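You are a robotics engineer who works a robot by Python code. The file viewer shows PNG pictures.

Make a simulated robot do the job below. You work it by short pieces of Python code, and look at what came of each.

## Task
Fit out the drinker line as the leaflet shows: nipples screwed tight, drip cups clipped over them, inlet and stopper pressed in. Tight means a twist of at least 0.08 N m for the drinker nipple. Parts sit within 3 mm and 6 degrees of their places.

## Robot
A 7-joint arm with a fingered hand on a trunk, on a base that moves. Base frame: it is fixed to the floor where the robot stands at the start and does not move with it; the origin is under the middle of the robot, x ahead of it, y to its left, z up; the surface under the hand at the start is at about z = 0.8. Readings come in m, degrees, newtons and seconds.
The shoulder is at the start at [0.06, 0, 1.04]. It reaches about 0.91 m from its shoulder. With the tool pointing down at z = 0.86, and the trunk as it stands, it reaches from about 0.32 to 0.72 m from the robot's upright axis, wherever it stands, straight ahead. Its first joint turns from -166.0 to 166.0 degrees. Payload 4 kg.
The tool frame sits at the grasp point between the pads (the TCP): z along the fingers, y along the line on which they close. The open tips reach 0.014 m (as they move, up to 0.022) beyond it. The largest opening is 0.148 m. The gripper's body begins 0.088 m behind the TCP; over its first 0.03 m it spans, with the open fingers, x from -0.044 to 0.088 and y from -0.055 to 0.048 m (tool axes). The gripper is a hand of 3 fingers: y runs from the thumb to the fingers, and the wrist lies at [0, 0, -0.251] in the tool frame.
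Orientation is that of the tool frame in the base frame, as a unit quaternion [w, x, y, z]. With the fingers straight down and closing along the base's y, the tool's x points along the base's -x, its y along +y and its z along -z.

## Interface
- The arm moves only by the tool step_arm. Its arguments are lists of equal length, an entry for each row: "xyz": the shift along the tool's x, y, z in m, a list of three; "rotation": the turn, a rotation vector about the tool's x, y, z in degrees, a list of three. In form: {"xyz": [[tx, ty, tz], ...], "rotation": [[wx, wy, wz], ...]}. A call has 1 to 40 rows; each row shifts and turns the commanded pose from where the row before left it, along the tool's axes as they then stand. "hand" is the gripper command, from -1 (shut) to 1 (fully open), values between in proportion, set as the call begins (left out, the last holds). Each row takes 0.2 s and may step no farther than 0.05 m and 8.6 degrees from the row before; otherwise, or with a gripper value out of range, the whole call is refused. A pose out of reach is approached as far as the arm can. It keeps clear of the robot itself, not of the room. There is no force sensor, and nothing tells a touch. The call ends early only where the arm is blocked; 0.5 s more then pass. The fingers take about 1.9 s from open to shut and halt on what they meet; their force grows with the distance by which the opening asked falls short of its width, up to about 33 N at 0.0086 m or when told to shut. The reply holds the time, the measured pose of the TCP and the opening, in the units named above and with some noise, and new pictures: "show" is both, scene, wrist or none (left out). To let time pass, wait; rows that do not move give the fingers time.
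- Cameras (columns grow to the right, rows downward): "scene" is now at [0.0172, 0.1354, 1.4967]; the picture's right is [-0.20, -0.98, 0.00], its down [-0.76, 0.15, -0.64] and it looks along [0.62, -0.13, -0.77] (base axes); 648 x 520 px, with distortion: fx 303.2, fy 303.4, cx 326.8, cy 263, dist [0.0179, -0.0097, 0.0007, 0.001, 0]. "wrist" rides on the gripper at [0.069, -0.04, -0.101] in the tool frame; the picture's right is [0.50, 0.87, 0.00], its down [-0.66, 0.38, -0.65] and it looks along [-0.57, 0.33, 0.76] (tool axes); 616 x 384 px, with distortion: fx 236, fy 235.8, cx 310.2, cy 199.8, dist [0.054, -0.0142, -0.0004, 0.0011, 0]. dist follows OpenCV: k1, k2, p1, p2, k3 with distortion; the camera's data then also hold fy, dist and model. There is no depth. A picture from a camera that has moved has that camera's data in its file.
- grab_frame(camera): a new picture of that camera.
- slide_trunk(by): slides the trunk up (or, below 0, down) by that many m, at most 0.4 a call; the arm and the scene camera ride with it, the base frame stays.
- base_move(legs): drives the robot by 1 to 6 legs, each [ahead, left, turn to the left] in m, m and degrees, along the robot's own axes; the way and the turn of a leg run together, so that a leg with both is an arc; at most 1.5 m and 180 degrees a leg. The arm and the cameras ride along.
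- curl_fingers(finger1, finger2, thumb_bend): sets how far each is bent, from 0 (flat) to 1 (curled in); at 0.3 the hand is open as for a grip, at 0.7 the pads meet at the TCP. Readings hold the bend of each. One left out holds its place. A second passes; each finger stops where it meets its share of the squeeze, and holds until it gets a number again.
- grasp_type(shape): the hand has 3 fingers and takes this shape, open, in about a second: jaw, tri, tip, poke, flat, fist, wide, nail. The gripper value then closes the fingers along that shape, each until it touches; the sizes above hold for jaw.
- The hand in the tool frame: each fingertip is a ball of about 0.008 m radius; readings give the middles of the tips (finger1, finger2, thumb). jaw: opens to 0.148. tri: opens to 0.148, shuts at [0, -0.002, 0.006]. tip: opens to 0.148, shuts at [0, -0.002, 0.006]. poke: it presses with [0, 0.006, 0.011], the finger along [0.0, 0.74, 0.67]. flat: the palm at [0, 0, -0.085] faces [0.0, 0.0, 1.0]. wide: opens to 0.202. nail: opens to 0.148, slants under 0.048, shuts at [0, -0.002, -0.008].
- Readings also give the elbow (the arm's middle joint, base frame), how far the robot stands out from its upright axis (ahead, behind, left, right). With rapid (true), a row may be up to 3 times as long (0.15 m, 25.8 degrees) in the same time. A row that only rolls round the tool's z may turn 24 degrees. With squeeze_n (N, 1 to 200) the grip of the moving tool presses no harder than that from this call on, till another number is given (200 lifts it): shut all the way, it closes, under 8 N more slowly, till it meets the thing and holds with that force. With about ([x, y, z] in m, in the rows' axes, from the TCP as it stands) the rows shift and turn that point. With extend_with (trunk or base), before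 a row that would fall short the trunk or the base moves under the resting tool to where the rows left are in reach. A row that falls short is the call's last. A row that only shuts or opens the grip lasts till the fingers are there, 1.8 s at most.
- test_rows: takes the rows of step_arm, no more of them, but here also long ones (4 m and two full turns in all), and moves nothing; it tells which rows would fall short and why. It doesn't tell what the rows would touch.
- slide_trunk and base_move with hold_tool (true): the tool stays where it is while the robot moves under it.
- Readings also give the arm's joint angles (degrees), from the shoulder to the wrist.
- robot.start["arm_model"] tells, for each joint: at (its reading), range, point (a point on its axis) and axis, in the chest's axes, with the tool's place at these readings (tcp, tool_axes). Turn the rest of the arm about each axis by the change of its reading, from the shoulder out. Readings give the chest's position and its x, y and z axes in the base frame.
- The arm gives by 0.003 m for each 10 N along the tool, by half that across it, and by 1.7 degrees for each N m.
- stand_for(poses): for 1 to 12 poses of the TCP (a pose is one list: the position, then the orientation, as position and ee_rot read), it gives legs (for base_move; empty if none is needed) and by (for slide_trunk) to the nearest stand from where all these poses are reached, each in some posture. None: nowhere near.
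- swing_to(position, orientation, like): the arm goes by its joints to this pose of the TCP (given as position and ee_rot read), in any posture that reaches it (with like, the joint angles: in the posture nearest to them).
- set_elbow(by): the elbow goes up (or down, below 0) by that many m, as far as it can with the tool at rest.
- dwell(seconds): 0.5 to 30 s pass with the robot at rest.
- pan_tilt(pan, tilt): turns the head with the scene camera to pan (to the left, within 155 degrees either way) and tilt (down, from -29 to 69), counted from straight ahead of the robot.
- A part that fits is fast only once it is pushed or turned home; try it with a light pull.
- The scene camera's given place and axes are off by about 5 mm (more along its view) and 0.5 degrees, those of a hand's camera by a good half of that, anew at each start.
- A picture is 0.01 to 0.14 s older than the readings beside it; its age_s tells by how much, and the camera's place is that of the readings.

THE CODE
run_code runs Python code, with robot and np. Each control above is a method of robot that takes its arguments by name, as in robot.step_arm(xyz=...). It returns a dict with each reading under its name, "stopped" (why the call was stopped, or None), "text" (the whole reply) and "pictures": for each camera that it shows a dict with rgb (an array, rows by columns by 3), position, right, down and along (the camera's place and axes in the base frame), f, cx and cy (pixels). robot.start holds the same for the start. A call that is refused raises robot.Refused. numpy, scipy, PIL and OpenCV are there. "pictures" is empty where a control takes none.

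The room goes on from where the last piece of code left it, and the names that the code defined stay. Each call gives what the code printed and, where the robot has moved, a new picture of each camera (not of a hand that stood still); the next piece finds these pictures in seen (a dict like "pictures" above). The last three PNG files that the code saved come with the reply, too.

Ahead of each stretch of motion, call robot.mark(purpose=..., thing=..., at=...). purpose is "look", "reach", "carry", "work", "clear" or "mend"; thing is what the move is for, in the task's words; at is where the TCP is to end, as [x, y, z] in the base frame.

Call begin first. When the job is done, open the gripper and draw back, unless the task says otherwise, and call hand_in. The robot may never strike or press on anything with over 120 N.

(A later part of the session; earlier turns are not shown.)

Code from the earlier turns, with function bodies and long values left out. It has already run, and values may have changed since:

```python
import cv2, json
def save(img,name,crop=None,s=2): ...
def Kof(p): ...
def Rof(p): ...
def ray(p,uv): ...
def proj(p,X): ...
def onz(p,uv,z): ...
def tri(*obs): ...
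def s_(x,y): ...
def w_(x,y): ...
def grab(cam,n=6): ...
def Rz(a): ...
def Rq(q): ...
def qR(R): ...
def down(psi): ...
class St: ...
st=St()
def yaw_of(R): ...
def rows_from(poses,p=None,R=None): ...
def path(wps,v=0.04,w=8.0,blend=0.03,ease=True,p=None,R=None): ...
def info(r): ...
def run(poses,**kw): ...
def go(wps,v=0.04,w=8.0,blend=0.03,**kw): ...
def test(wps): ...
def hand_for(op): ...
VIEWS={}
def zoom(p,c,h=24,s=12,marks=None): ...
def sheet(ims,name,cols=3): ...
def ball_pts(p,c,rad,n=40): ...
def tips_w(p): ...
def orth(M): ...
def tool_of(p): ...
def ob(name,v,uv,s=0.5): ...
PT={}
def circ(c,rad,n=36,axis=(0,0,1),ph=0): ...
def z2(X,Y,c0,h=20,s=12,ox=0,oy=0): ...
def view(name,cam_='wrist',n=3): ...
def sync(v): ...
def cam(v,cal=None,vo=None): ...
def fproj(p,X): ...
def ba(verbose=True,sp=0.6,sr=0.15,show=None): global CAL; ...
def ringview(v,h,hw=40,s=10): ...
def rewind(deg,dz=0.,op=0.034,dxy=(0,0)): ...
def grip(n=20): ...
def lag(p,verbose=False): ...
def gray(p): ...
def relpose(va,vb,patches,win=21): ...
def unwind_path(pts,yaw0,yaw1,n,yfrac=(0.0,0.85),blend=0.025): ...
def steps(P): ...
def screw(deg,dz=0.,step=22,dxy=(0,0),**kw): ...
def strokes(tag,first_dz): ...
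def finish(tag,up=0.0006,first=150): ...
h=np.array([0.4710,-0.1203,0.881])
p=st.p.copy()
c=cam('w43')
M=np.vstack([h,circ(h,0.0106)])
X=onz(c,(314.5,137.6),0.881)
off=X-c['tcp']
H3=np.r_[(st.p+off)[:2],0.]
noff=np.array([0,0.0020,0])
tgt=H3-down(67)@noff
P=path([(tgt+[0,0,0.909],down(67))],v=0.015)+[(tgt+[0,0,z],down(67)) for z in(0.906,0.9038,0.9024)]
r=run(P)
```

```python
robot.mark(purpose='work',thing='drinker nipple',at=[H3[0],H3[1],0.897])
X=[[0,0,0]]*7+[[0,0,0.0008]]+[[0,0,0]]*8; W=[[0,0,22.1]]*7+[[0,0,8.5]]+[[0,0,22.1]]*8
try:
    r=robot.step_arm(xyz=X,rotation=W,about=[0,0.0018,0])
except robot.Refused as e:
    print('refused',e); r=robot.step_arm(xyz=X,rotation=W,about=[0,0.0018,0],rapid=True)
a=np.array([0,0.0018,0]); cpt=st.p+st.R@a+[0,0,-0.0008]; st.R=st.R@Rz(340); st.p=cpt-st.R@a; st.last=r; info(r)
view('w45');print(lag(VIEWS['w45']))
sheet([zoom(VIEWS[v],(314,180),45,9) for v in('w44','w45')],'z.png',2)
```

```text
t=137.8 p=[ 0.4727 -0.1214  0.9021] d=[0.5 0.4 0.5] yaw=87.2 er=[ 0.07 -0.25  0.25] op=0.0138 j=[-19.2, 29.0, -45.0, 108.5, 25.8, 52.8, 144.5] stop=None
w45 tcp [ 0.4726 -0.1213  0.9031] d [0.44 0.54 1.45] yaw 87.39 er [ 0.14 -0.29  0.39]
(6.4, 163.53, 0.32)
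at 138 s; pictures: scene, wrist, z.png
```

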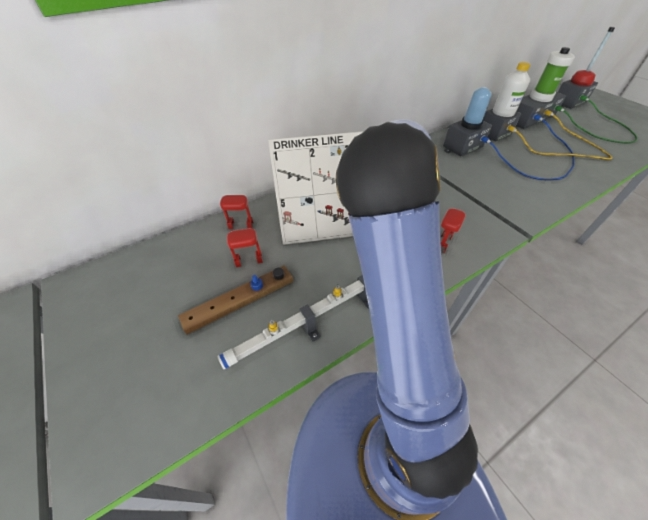

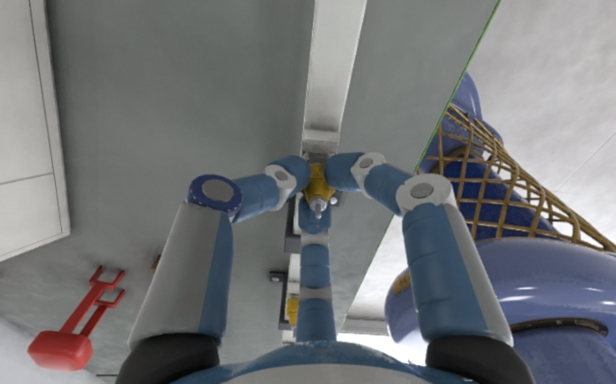

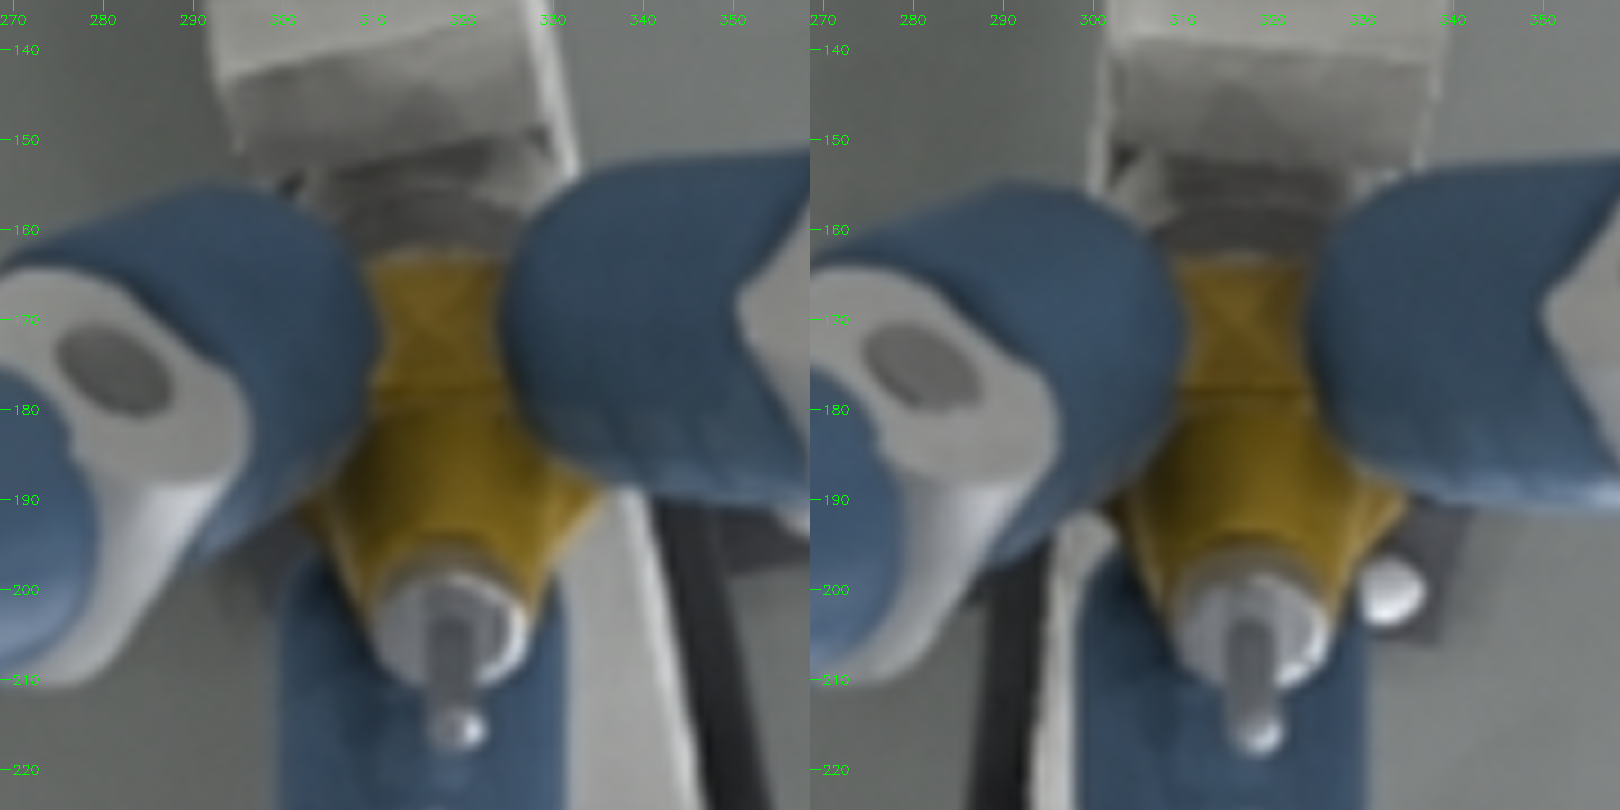

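```python
def strokes(tag,first_dz,dxy=(0,0)):
    out=[]
    for i in range(3):
        r=rewind(300,first_dz if i==0 else 0.0,dxy=dxy if i==0 else (0,0))
        if r['stopped']: return out
        L=lag(view(f'{tag}o{i}'));print('open',L)
        if abs(L[0])>7 or abs(L[1]-160.8)>2.5: print('CHECK');out.append(f'{tag}o{i}');return out
        grip(20)
        r=screw(300,0.0013)
        L=lag(view(f'{tag}s{i}'));print('turned',L);out+=[f'{tag}o{i}',f'{tag}s{i}']
        if r['stopped'] or abs(L[0])>7: print('CHECK');return out
    return out
o=strokes('wd',st.p[2]-0.9038,(H3-st.p)[:2])
sheet([zoom(VIEWS[v],(314,180),42,6) for v in o[0::2]+o[1::2]],'z.png',3)
```

```text
t=141.5 p=[ 0.4726 -0.1215  0.9021] d=[ 2.4  0.1 -1.7] yaw=27.3 er=[-0.03  0.11  0.29] op=0.0348 j=[31.6, 23.2, 18.6, 108.6, -9.5, 49.7, -125.6] stop=None
wdo0 tcp [ 0.4711 -0.1205  0.9036] d [ 0.9   1.18 -0.17] yaw 27.29 er [0.06 0.14 0.29]
open (-0.7, 161.13, 0.04)
t=143.0 p=[ 0.4721 -0.1207  0.9014] d=[ 1.9  0.9 -2.4] yaw=27.2 er=[-0.03  0.11  0.18] op=0.0151 j=[31.5, 23.3, 18.5, 108.6, -9.5, 49.7, -125.6] stop=None
[[0.0125, 0.007, 0.0054], [-0.0124, 0.0069, 0.0051], [0.0004, -0.0138, 0.0045]]
t=146.5 p=[ 0.4729 -0.1214  0.9018] d=[ 2.7  0.2 -0.7] yaw=86.9 er=[ 0.08  0.08 -0.08] op=0.0152 j=[-20.2, 29.4, -46.1, 108.9, 26.5, 52.9, 144.1] stop=None
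   tips [[0.0125, 0.007, 0.0054], [-0.0124, 0.0069, 0.0051], [0.0004, -0.0138, 0.0045]]
wds0 tcp [ 0.4715 -0.1217  0.901 ] d [ 1.25 -0.08 -1.55] yaw 87.08 er [ 0.12 -0.09  0.08]
turned (0.8, 161.88, 0.06)
t=151.0 p=[ 0.4725 -0.1212  0.9011] d=[ 2.3  0.4 -1.4] yaw=27.3 er=[-0.14  0.08  0.29] op=0.0344 j=[31.3, 23.3, 18.2, 108.8, -9.5, 49.4, -125.7] stop=None
wdo1 tcp [ 0.4713 -0.12    0.9012] d [ 1.1   1.69 -1.26] yaw 27.39 er [-0.09  0.02  0.39]
open (-0.9, 161.77, 0.02)
t=152.5 p=[ 0.4716 -0.1226  0.9016] d=[ 1.4 -1.  -0.9] yaw=27.2 er=[0.   0.   0.18] op=0.0134 j=[31.2, 23.3, 18.1, 108.8, -9.4, 49.3, -125.5] stop=None
[[0.012, 0.0074, 0.0048], [-0.0127, 0.0073, 0.0048], [-0.0001, -0.0126, 0.0061]]
t=156.1 p=[ 0.4714 -0.12    0.9   ] d=[ 1.2  1.6 -1.2] yaw=87.1 er=[ 0.07 -0.25  0.08] op=0.0129 j=[-20.4, 29.5, -46.6, 109.0, 26.9, 52.7, 143.7] stop=None
   tips [[0.012, 0.0074, 0.0048], [-0.0119, 0.0077, 0.005], [-0.0001, -0.0126, 0.0061]]
wds1 tcp [ 0.4709 -0.1214  0.9006] d [ 0.7   0.22 -0.64] yaw 87.06 er [ 0.06 -0.27  0.06]
turned (2.4, 162.52, 0.18)
t=160.6 p=[ 0.4713 -0.1217  0.9014] d=[ 1.1 -0.1  0.2] yaw=27.3 er=[0.14 0.39 0.29] op=0.035 j=[31.3, 23.4, 18.1, 108.7, -9.3, 49.6, -125.9] stop=None
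wdo2 tcp [ 0.4709 -0.1223  0.9006] d [ 0.66 -0.7  -0.62] yaw 27.36 er [-0.02  0.22  0.36]
open (-1.0, 161.98, 0.02)
t=162.2 p=[ 0.4711 -0.1217  0.9007] d=[ 0.9 -0.1 -0.5] yaw=27.0 er=[ 0.08  0.14 -0.04] op=0.0141 j=[31.2, 23.5, 18.0, 108.6, -9.3, 49.5, -125.6] stop=None
[[0.0127, 0.0069, 0.0048], [-0.0116, 0.0072, 0.0065], [0.0, -0.0126, 0.0049]]
t=165.8 p=[ 0.4718 -0.1217  0.8986] d=[ 1.6 -0.1 -1.3] yaw=87.2 er=[ 0.16 -0.    0.25] op=0.0139 j=[-20.4, 29.8, -46.6, 109.0, 27.0, 52.8, 143.5] stop=None
   tips [[0.0127, 0.0069, 0.0048], [-0.0116, 0.0072, 0.0065], [-0.0002, -0.0135, 0.005]]
wds2 tcp [ 0.4713 -0.1209  0.8993] d [ 1.04  0.76 -0.58] yaw 87.15 er [ 0.16 -0.07  0.15]
turned (-0.2, 161.73, 0.14)
at 166 s; pictures: scene, wrist, z.png
```

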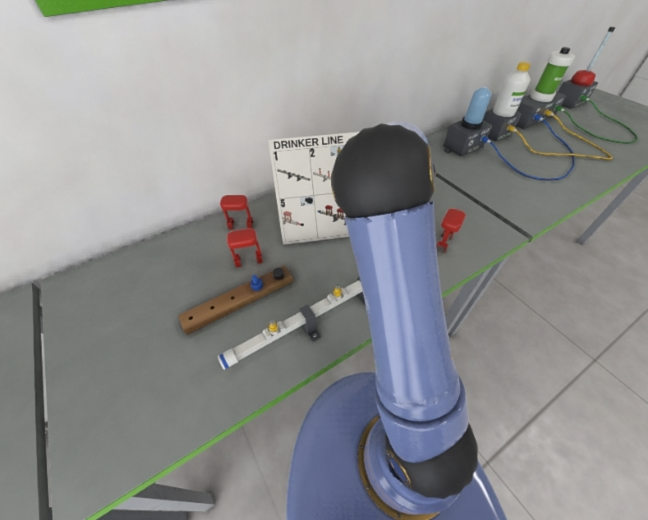

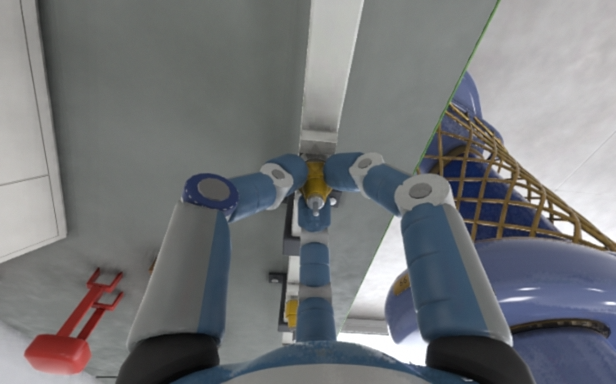

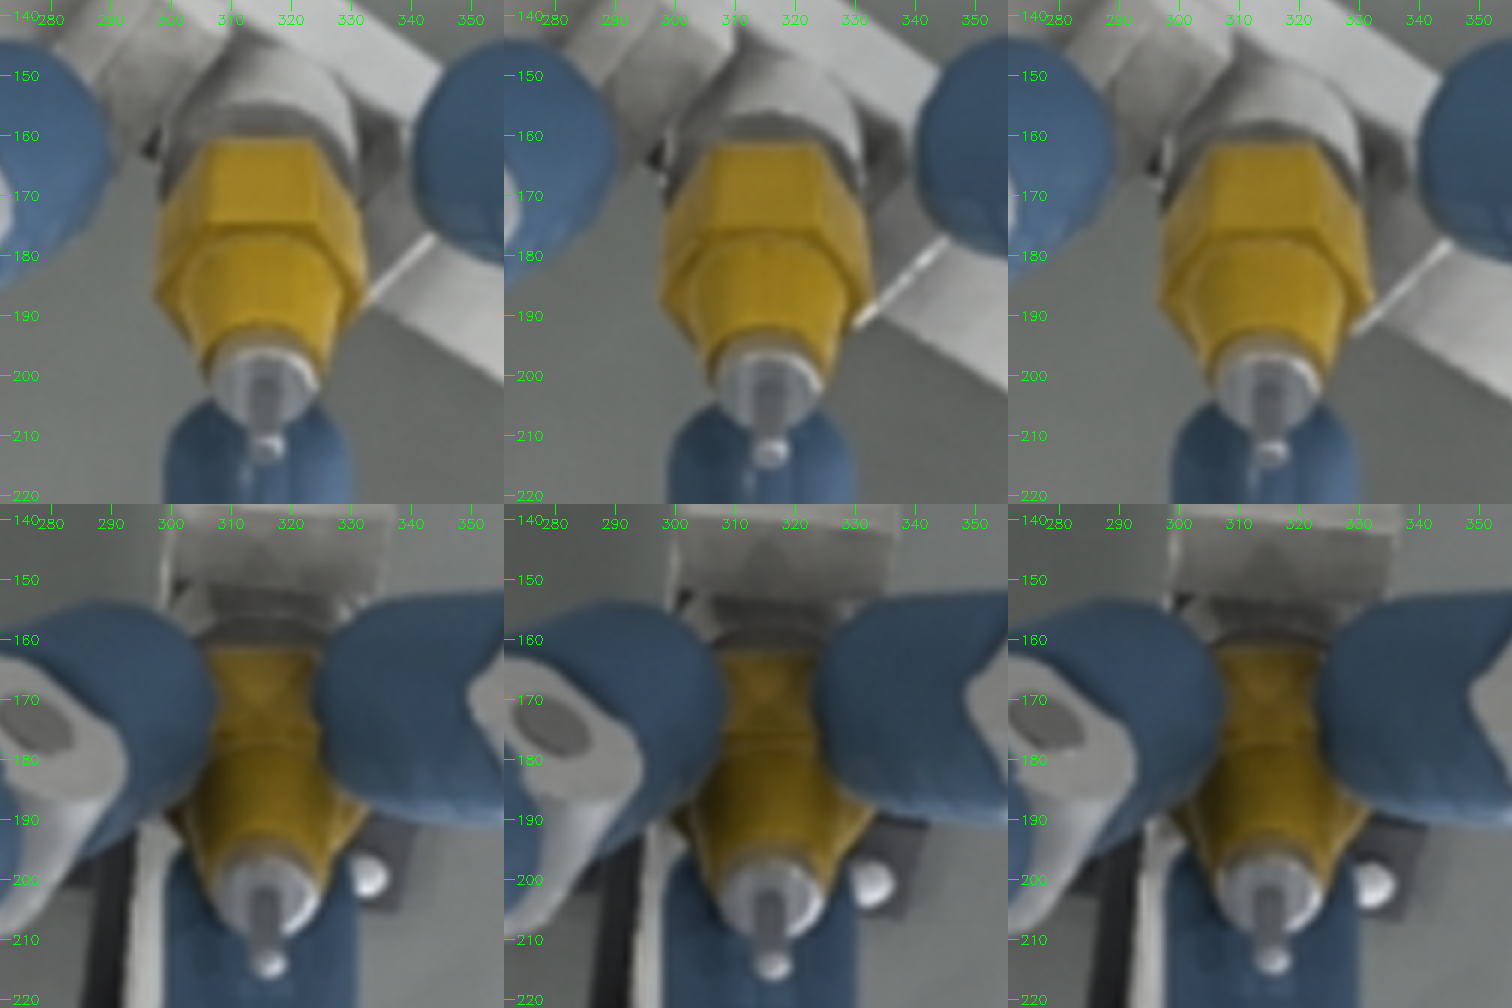

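```python
rewind(300,0.0); print('open',lag(view('weo')))
grip(20)
screw(185,0.0007); L=lag(view('we0'));print('lag',L); o=['we0']
if L[0]>-14:
    screw(36 if L[0]>-8 else 26,0.,step=12); L=lag(view('we1'));print('lag',L); o.append('we1')
sheet([zoom(VIEWS[v],(314,185),50,8) for v in o+['w32','wc3']],'z.png',2)
```

```text
t=170.3 p=[ 0.4721 -0.1207  0.899 ] d=[ 1.9  0.9 -0.9] yaw=27.5 er=[0.33 0.08 0.54] op=0.0355 j=[31.6, 23.5, 18.4, 108.9, -9.3, 49.2, -125.9] stop=None
weo tcp [ 0.4709 -0.1203  0.8992] d [ 0.72  1.38 -0.66] yaw 27.43 er [0.12 0.09 0.43]
open (-1.0, 160.94, 0.05)
t=171.9 p=[ 0.4721 -0.1209  0.8986] d=[ 1.9  0.7 -1.3] yaw=27.2 er=[0.31 0.19 0.18] op=0.0142 j=[31.5, 23.5, 18.3, 109.0, -9.3, 49.1, -125.6] stop=None
[[0.012, 0.0063, 0.0056], [-0.0118, 0.0067, 0.0043], [-0.0006, -0.0153, 0.0054]]
t=174.4 p=[ 0.4715 -0.1204  0.8989] d=[ 1.3  1.2 -0.3] yaw=-157.7 er=[-0.2  -0.16  0.26] op=0.0148 j=[0.2, 23.6, -19.7, 109.3, 10.3, 48.6, 42.6] stop=None
   tips [[0.012, 0.0063, 0.0056], [-0.0107, 0.0077, 0.0048], [0.0001, -0.0145, 0.0049]]
we0 tcp [ 0.4713 -0.1222  0.8989] d [ 1.12 -0.55 -0.25] yaw -157.72 er [ 0.03 -0.22  0.28]
lag (-8.7, 161.15, 0.19)
t=175.4 p=[ 0.4706 -0.1213  0.8979] d=[ 0.4  0.3 -1.3] yaw=176.4 er=[0.   0.   0.45] op=0.0147 j=[-4.2, 24.4, -25.2, 109.1, 13.4, 49.3, 65.8] stop=None
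   tips [[0.0135, 0.0049, 0.0055], [-0.0104, 0.0077, 0.0046], [0.0001, -0.0145, 0.0049]]
we1 tcp [ 0.4709 -0.1228  0.898 ] d [ 0.68 -1.19 -1.24] yaw 176.34 er [ 0.02 -0.07  0.34]
lag (-13.9, 159.84, 0.09)
at 175 s; pictures: scene, wrist, z.png
```

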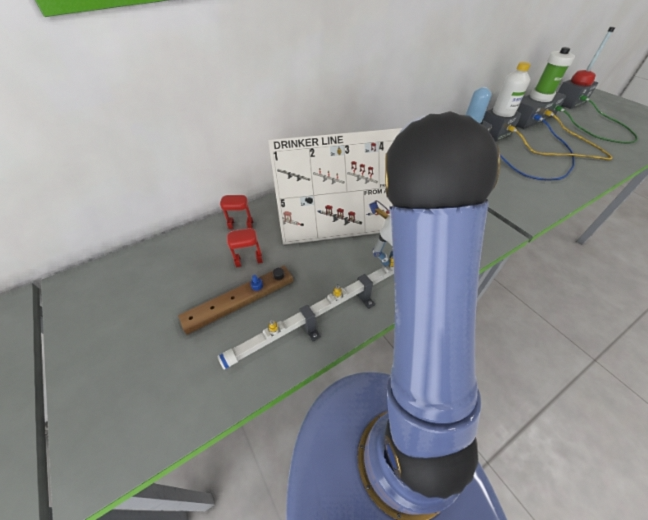

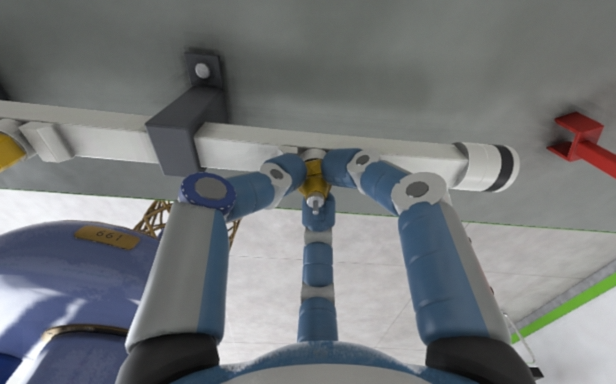

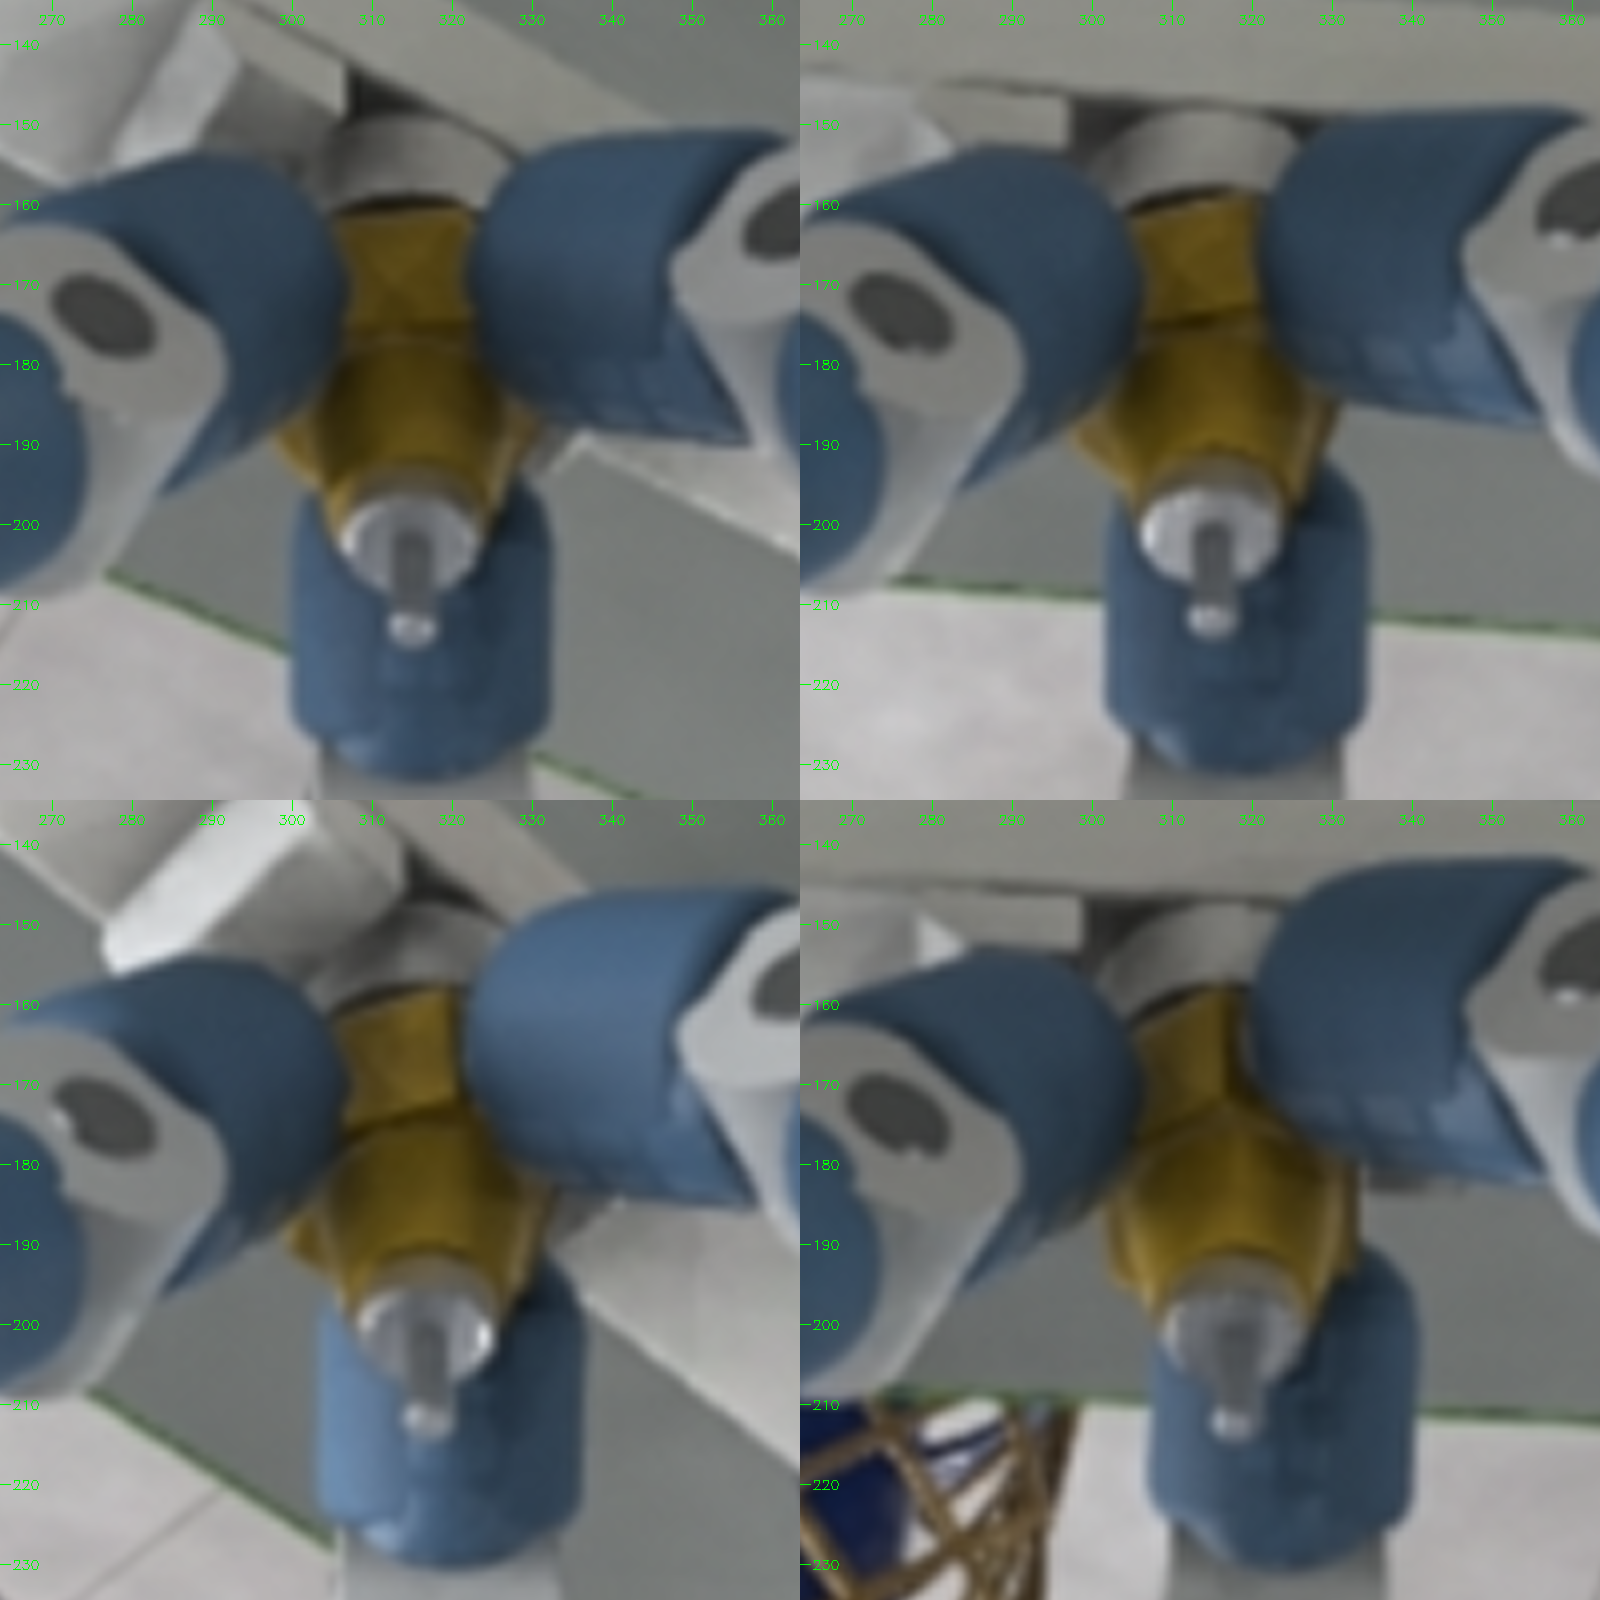

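```python
screw(17,0.,step=9);print(lag(view('we2')))
sheet([zoom(VIEWS[v],(314,185),50,8) for v in('we1','we2')],'z.png',2)
```

```text
t=176.2 p=[ 0.4699 -0.1197  0.8986] d=[-0.3  1.9 -0.6] yaw=159.6 er=[0.13 0.09 0.61] op=0.0147 j=[-7.0, 25.0, -28.7, 109.3, 15.6, 49.7, 80.7] stop=None
   tips [[0.0148, 0.0032, 0.0057], [-0.0078, 0.0102, 0.0041], [0.0001, -0.0145, 0.0049]]
we2 tcp [ 0.4692 -0.1212  0.8992] d [-1.01  0.42 -0.03] yaw 159.56 er [0.21 0.11 0.56]
(-26.3, 157.62, 0.08)
at 176 s; pictures: scene, wrist, z.png
```

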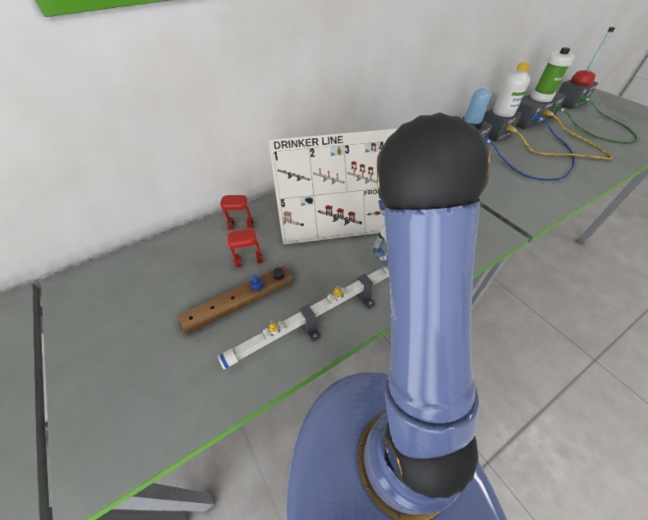

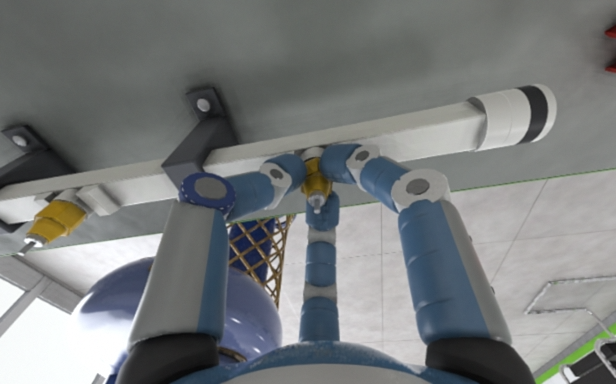

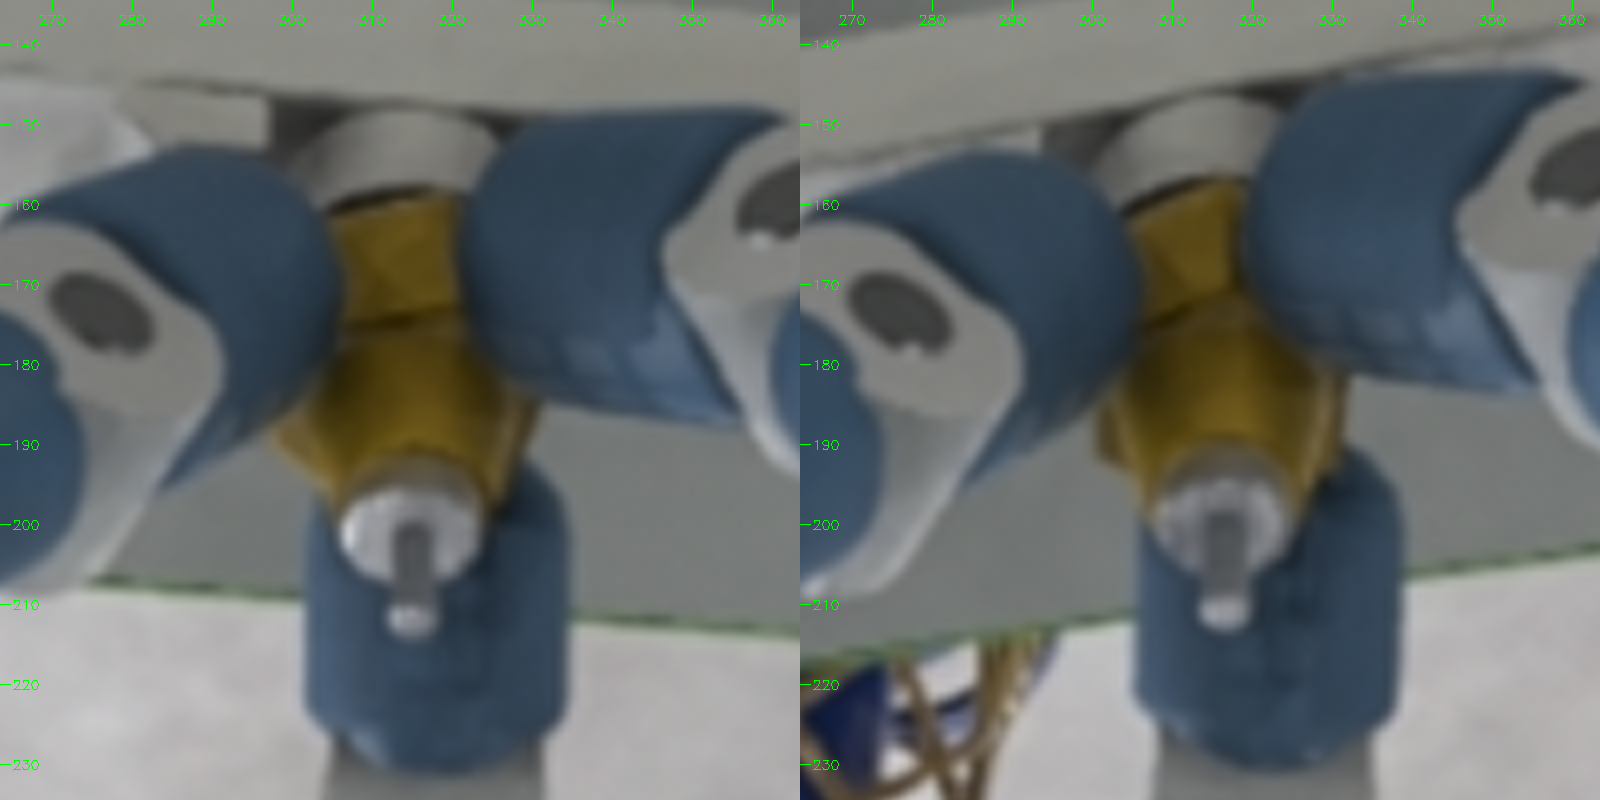

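```python
sheet([zoom(VIEWS['w37'],(45,205),70,5),zoom(VIEWS['w1'],(215,215),50,7),zoom(VIEWS['w0'],(310,255),50,7),zoom(VIEWS['w40'],(70,60),70,5),zoom(VIEWS['wds2'],(75,315),70,5),zoom(VIEWS['w43'],(95,325),50,7)],'z.png',3)
sheet([zoom(VIEWS['s0'],(240,230),40,10),zoom(VIEWS['s2'],(450,230),25,16),zoom(VIEWS['we1'],(576,150),40,10),zoom(VIEWS['w43'],(50,175),80,5)],'z2.png',2)
```

```text
at 176 s; pictures: z2.png
```

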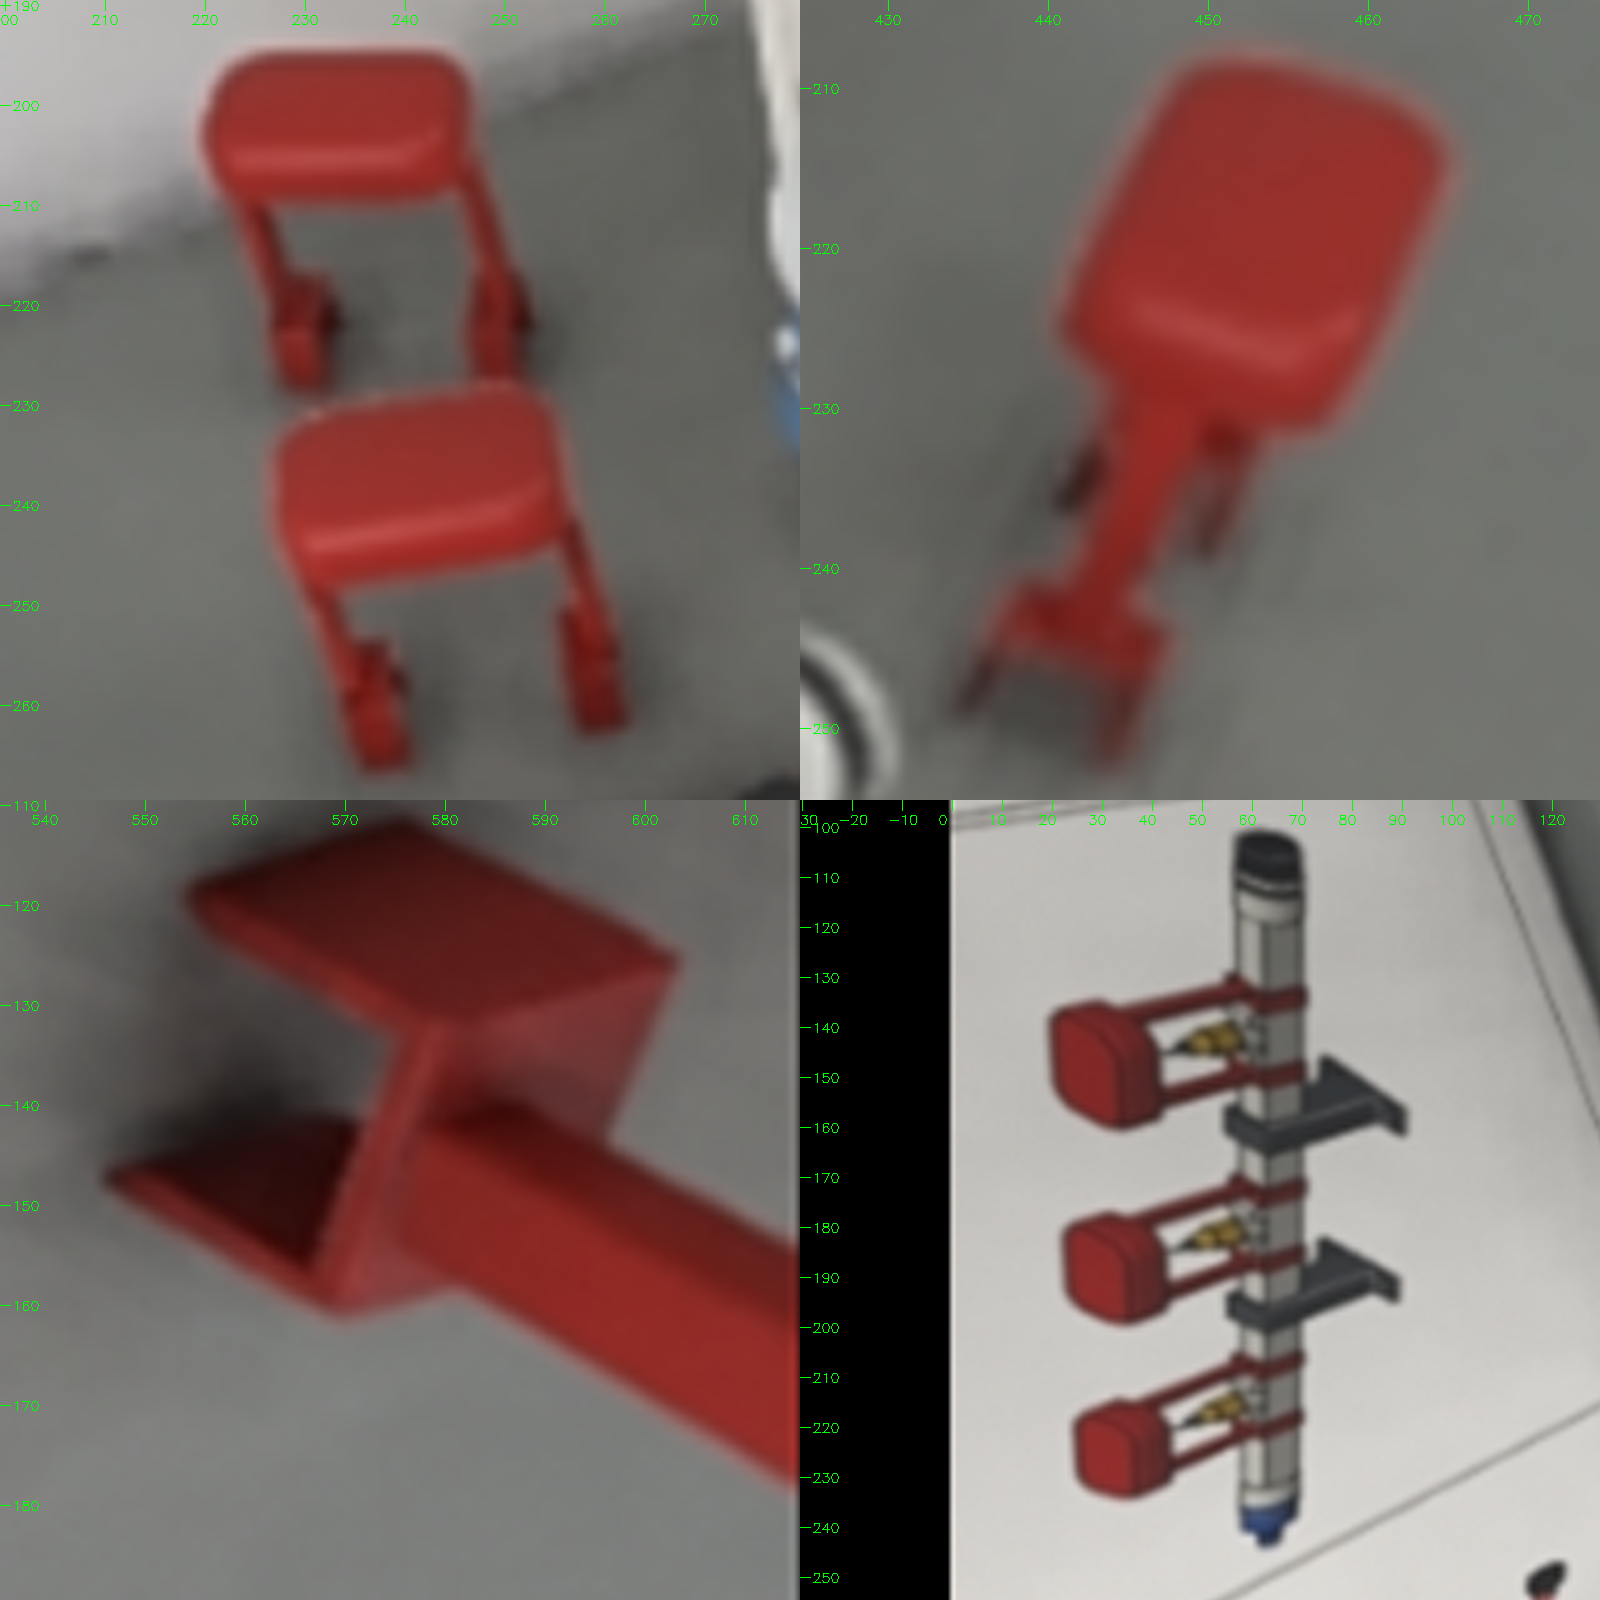

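View /workdir/runs/start0/z.png

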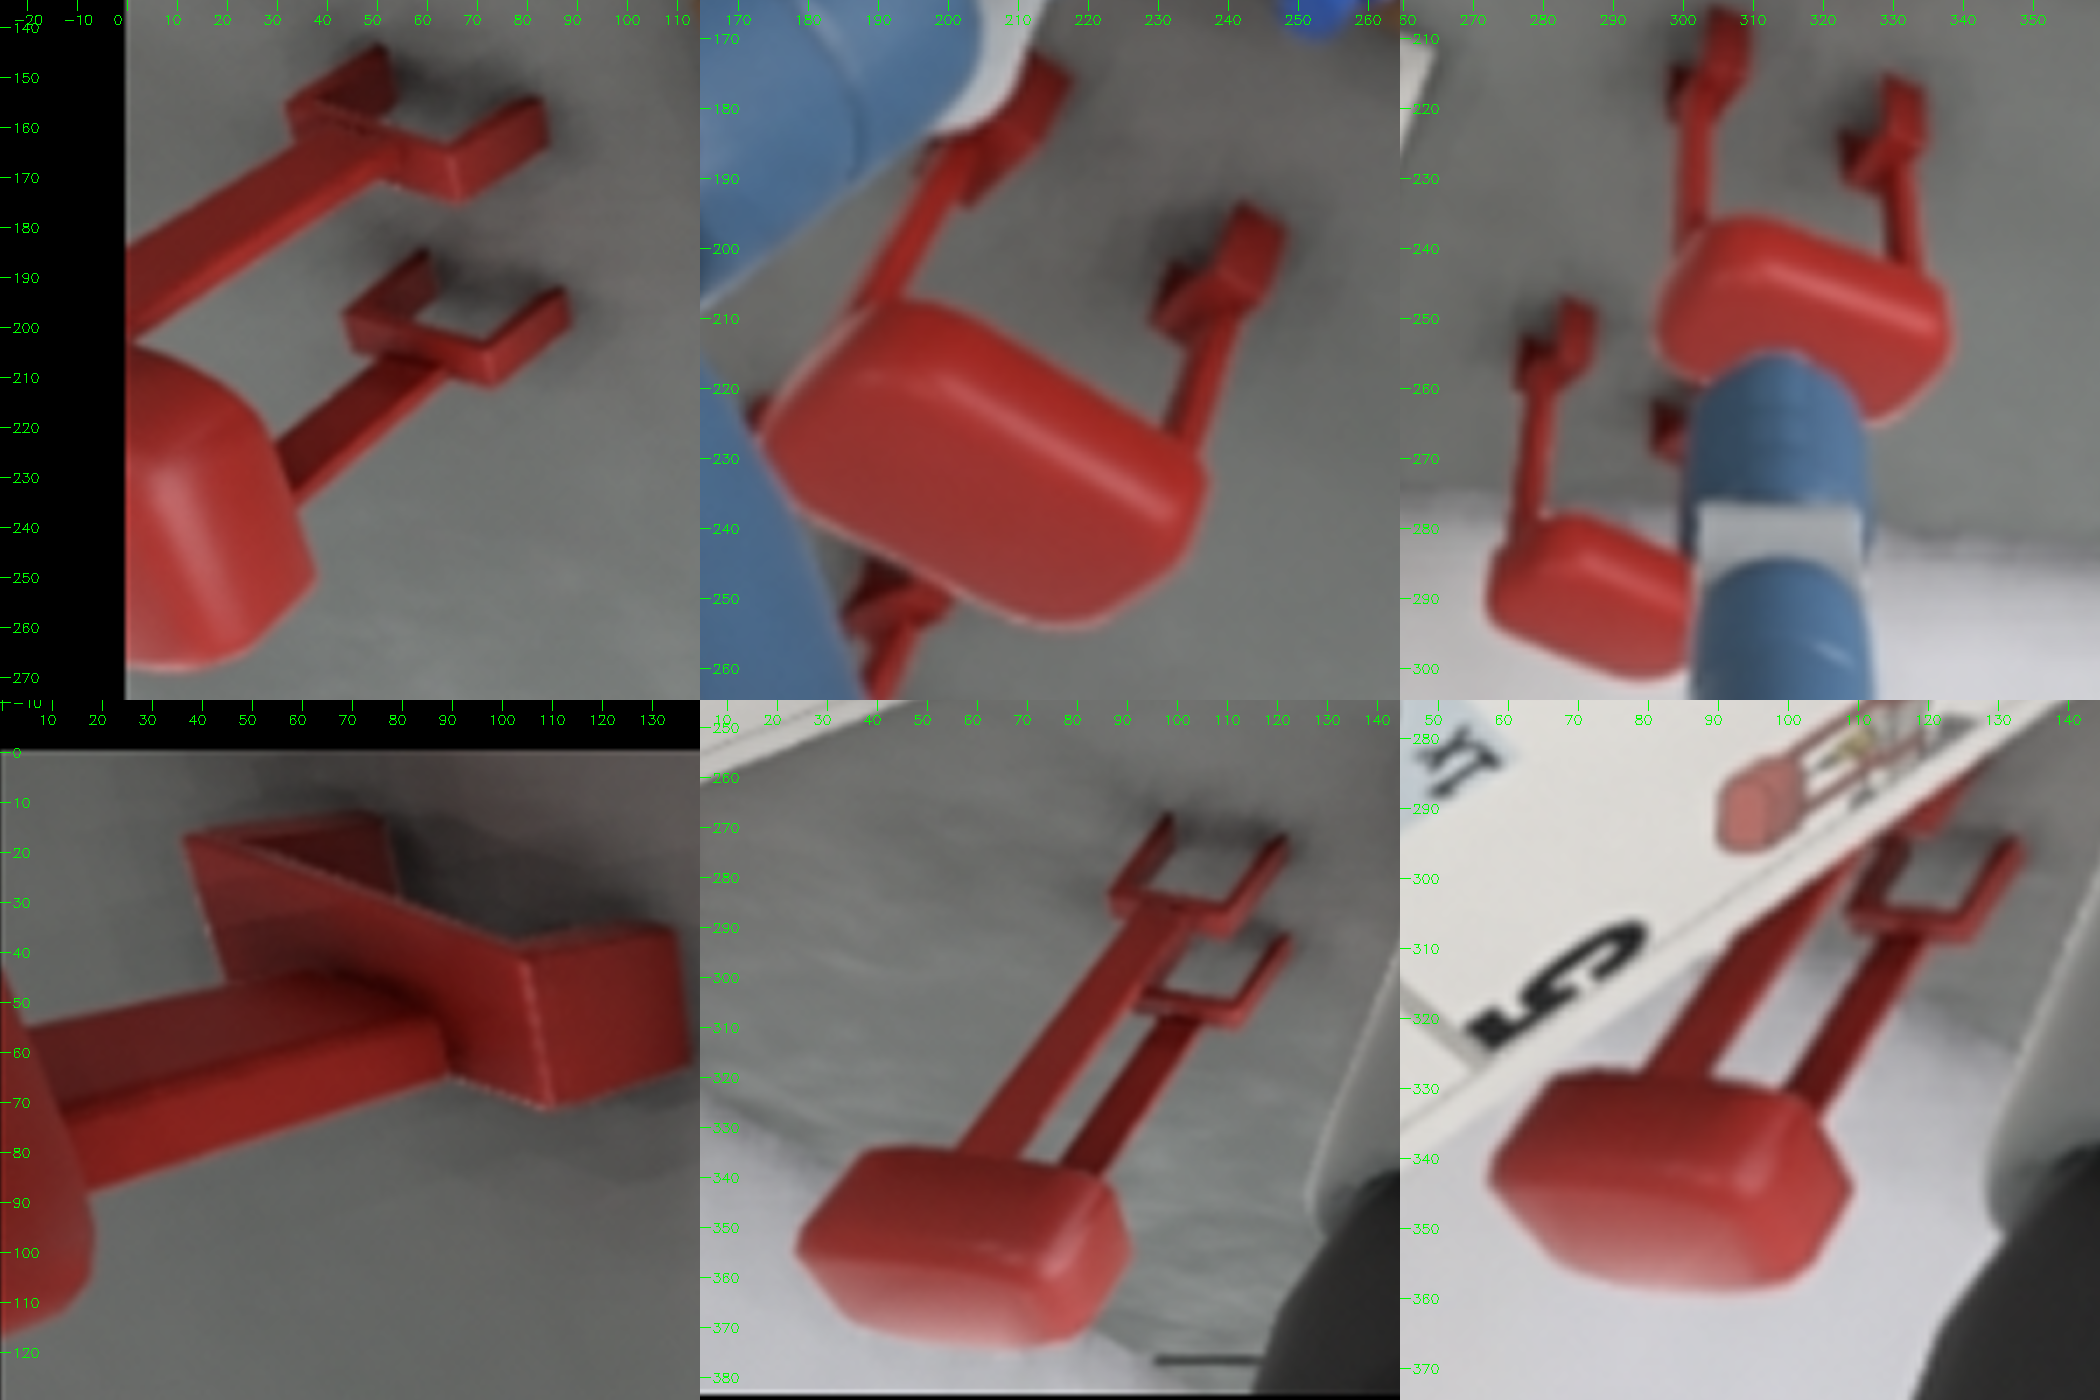

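```python
import itertools,time
DIM=dict(L=0.080,W=0.052,H=0.115,hb=0.024,rc=0.012,rf=0.006,d=0.030,tl=0.006,wl=0.012,wo=0.029,t=0.003,hc=0.025,wc=0.014,dc=0.030)
def boxp(x0,x1,y0,y1,z0,z1): return np.array(list(itertools.product((x0,x1),(y0,y1),(z0,z1))))
def cup_parts(D):
    pts=[]
    for ins,z in[(0,D['H']-D['hb'])]+[(D['rf']*(1-np.cos(a)),D['H']-D['rf']+D['rf']*np.sin(a)) for a in np.linspace(0,np.pi/2,4)]:
        for q,(sx,sy) in enumerate(((1,1),(-1,1),(-1,-1),(1,-1))):
            for a in np.linspace(0,np.pi/2,5)+q*np.pi/2:
                pts.append([sx*(D['L']/2-D['rc'])+(D['rc']-ins)*np.cos(a),sy*(D['W']/2-D['rc'])+(D['rc']-ins)*np.sin(a),z])
    P=[np.array(pts)]
    for s in(-1,1):
        x=s*D['d'];P.append(boxp(x-D['tl']/2,x+D['tl']/2,-D['wl']/2,D['wl']/2,D['hc'],D['H']-D['hb']))
        x=s*D['dc'];P.append(boxp(x-D['wc']/2,x+D['wc']/2,-D['wo']/2,D['wo']/2,D['hc']-D['t'],D['hc']))
        for u in(-1,1): P.append(boxp(x-D['wc']/2,x+D['wc']/2,u*D['wo']/2,u*(D['wo']/2-D['t']),0,D['hc']))
    return P
def render(c,parts,box,ss=4,blur=0.8):
    x0,y0,x1,y1=box; im=np.zeros(((y1-y0)*ss,(x1-x0)*ss),np.uint8)
    for P in parts:
        if ((P-c['position'])@c['along']).min()<0.02: continue
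        uv=(fproj(c,P)-[x0,y0]+0.5)*ss-0.5
        if np.abs(uv).max()>1e4: continue
        hull=cv2.convexHull((uv*16).round().astype(np.int32)); cv2.fillConvexPoly(im,hull,255,cv2.LINE_AA,4)
    im=cv2.resize(im.astype(np.float32)/255,(x1-x0,y1-y0),interpolation=cv2.INTER_AREA)
    return cv2.GaussianBlur(im,(0,0),blur)
def redmask(p):
    im=p['rgb'].astype(np.float32); r=(im[...,0]-np.maximum(im[...,1],im[...,2]))/(im[...,0]+8)
    r=np.where(im[...,1]-im[...,2]>0.25*im[...,0],0,r)*(im[...,1]-im[...,2]<0.12*im[...,0]+4)
    return np.clip((r-0.14)/0.32,0,1)
def bluemask(p):
    im=p['rgb'].astype(np.float32); return cv2.dilate(((im[...,2]-im[...,0])>0.22*im[...,2]+3).astype(np.uint8),np.ones((5,5)))>0
def place(parts,pose,z=0.8): return [P@Rz(pose[2]).T+[pose[0],pose[1],z] for P in parts]
def outline(c,parts,ctr,h,s):
    im=zoom(c,ctr,h,s); x0=int(round(ctr[0]))-h; y0=int(round(ctr[1]))-h
    for P in parts:
        if ((P-c['position'])@c['along']).min()<0.02: continue
        uv=(fproj(c,P)-[x0,y0]+0.5)*s-0.5
        if np.abs(uv).max()<1e4: cv2.polylines(im,[cv2.convexHull((uv*16).astype(np.int32))],True,(0,255,255),1,cv2.LINE_AA,4)
    return im
for nm,v,uvs in(('A','s0',[(238,266.5),(259.7,262.5)]),('B','s0',[(230,228.5),(249,228)]),('C','s2',[(434.5,249),(444,252.5),(441,236.5),(450,239.5)]),('A','w37',[(51,144),(83,154),(60,185),(88,192)]),('B','wds2',[(99,268),(122,272),(123,291)]),('C','we1',[(546,147),(554,119),(575,110)])):
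    print(nm,v,[onz(cam(v),u,0.8)[:2] for u in uvs])
```

```text
A s0 [array([0.6149, 0.288 ]), array([0.6169, 0.2246])]
B s0 [array([0.7819, 0.3107]), array([0.7712, 0.2497])]
C s2 [array([ 0.5596, -0.3017]), array([ 0.5405, -0.3236]), array([ 0.6048, -0.3437]), array([ 0.5868, -0.3653])]
A w37 [array([0.6462, 0.2179]), array([0.6166, 0.216 ]), array([0.6442, 0.2819]), array([0.6146, 0.2789])]
B wds2 [array([0.6454, 0.2218]), array([0.6164, 0.2193]), array([0.6143, 0.2805])]
C we1 [array([ 0.5414, -0.3261]), array([ 0.5603, -0.3053]), array([ 0.5721, -0.3125])]
at 176 s; pictures: none, as the robot has not moved
```

```python
CUP={'A':np.array([0.630,0.250,92.]),'B':np.array([0.791,0.2776,80.]),'C':np.array([0.573,-0.3335,-42.])}
FV=[('s0','AB',(215,188,270,272)),('s2','C',(428,202,472,258)),('w0','AB',(268,200,345,306)),('w1','A',(172,168,255,246)),('w37','A',(0,138,96,275)),('w40','A',(0,5,145,122)),('wds2','A',(22,262,128,380)),('we1','C',(540,105,616,185))]
FD=[]
for v,cs,b in FV:
    p=VIEWS[v]; m=redmask(p)[b[1]:b[3],b[0]:b[2]]; w=~bluemask(p)[b[1]:b[3],b[0]:b[2]]
    if v=='w1': w[:19,:40]=0
    if v=='w0': w[52:,32:60]=0
    FD.append((v,cs,b,m,w.astype(float)))
keys=['L','W','H','hb','rc','rf','d','tl','wl','wo','t','hc','wc','dc']
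def unpack(x):
    D={k:x[i]*1e-3 for i,k in enumerate(keys)}; n=len(keys)
    C={k:np.array([x[n+3*i]*1e-3,x[n+3*i+1]*1e-3,x[n+3*i+2]]) for i,k in enumerate('ABC')}
    return D,C,x[n+9:].reshape(-1,2)
def shifted(c,du):
    q=dict(c);q['cx']=c['cx']+du[0];q['cy']=c['cy']+du[1];return q
CAMS={v:cam(v) for v,_,_ in FV}
def resf(x,blur):
    D,C,du=unpack(x);P=cup_parts(D);r=[du.ravel()*3]
    for (v,cs,b,m,w),s in zip(FD,du):
        parts=sum([place(P,C[k]) for k in cs],[])
        mm=cv2.GaussianBlur(m,(0,0),blur) if blur>0.9 else m
        r.append(((render(shifted(CAMS[v],s),parts,b,blur=max(blur,0.7))-mm)*w).ravel()*(1.5 if v[0]=='s' else 1))
    return np.concatenate(r)
def gn(f,x,h,its=8,lam=1e-2):
    r=f(x)
    for it in range(its):
        J=np.array([(f(x+h[i]*e)-f(x-h[i]*e))/(2*h[i]) for i,e in enumerate(np.eye(len(x)))]).T
        A=J.T@J;g=J.T@r
        for k in range(5):
            dx=-np.linalg.solve(A+lam*np.diag(np.diag(A))+1e-3*np.eye(len(x)),g);r2=f(x+dx)
            if r2@r2<r@r: x=x+dx;r=r2;lam/=3;break
            lam*=8
        else: break
    return x,float(r@r)
x=np.r_[[DIM[k]*1e3 for k in keys],np.ravel([CUP[k]*[1e3,1e3,1] for k in'ABC']),np.zeros(2*len(FV))]
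t0=time.time()
for bl in(2.5,0.8):
    x,cst=gn(lambda x:resf(x,bl),x,np.full(len(x),0.4),5);print(cst,time.time()-t0)
DIM,CUP,du=unpack(x);print({k:round(v*1e3,1) for k,v in DIM.items()},CUP,du)
P=cup_parts(DIM);ims=[]
for (v,cs,b),s in zip(FV,du):
    h=max(b[2]-b[0],b[3]-b[1])//2; ims.append(cv2.resize(outline(shifted(CAMS[v],s),sum([place(P,CUP[k]) for k in cs],[]),((b[0]+b[2])/2,(b[1]+b[3])/2),h,6),(480,480),interpolation=cv2.INTER_AREA))
sheet(ims,'z.png',4)
```

```text
420.24050857688917 5.197305917739868
763.1305037343016 10.257400751113892
{'L': np.float64(77.4), 'W': np.float64(51.7), 'H': np.float64(106.7), 'hb': np.float64(17.4), 'rc': np.float64(16.5), 'rf': np.float64(1.3), 'd': np.float64(35.2), 'tl': np.float64(6.8), 'wl': np.float64(10.4), 'wo': np.float64(29.4), 't': np.float64(2.2), 'hc': np.float64(24.9), 'wc': np.float64(15.1), 'dc': np.float64(31.4)} {'A': array([ 0.6299,  0.2543, 92.0304]), 'B': array([ 0.788 ,  0.2744, 81.1693]), 'C': array([  0.5799,  -0.3408, -40.9327])} [[-0.4125  0.2135]
 [-0.5229  0.6483]
 [ 0.343  -0.0665]
 [ 0.5492 -0.3373]
 [-0.544   0.4833]
 [ 0.5267 -0.2318]
 [-0.258   0.6144]
 [ 0.1818  0.1404]]
at 176 s; pictures: z.png
```

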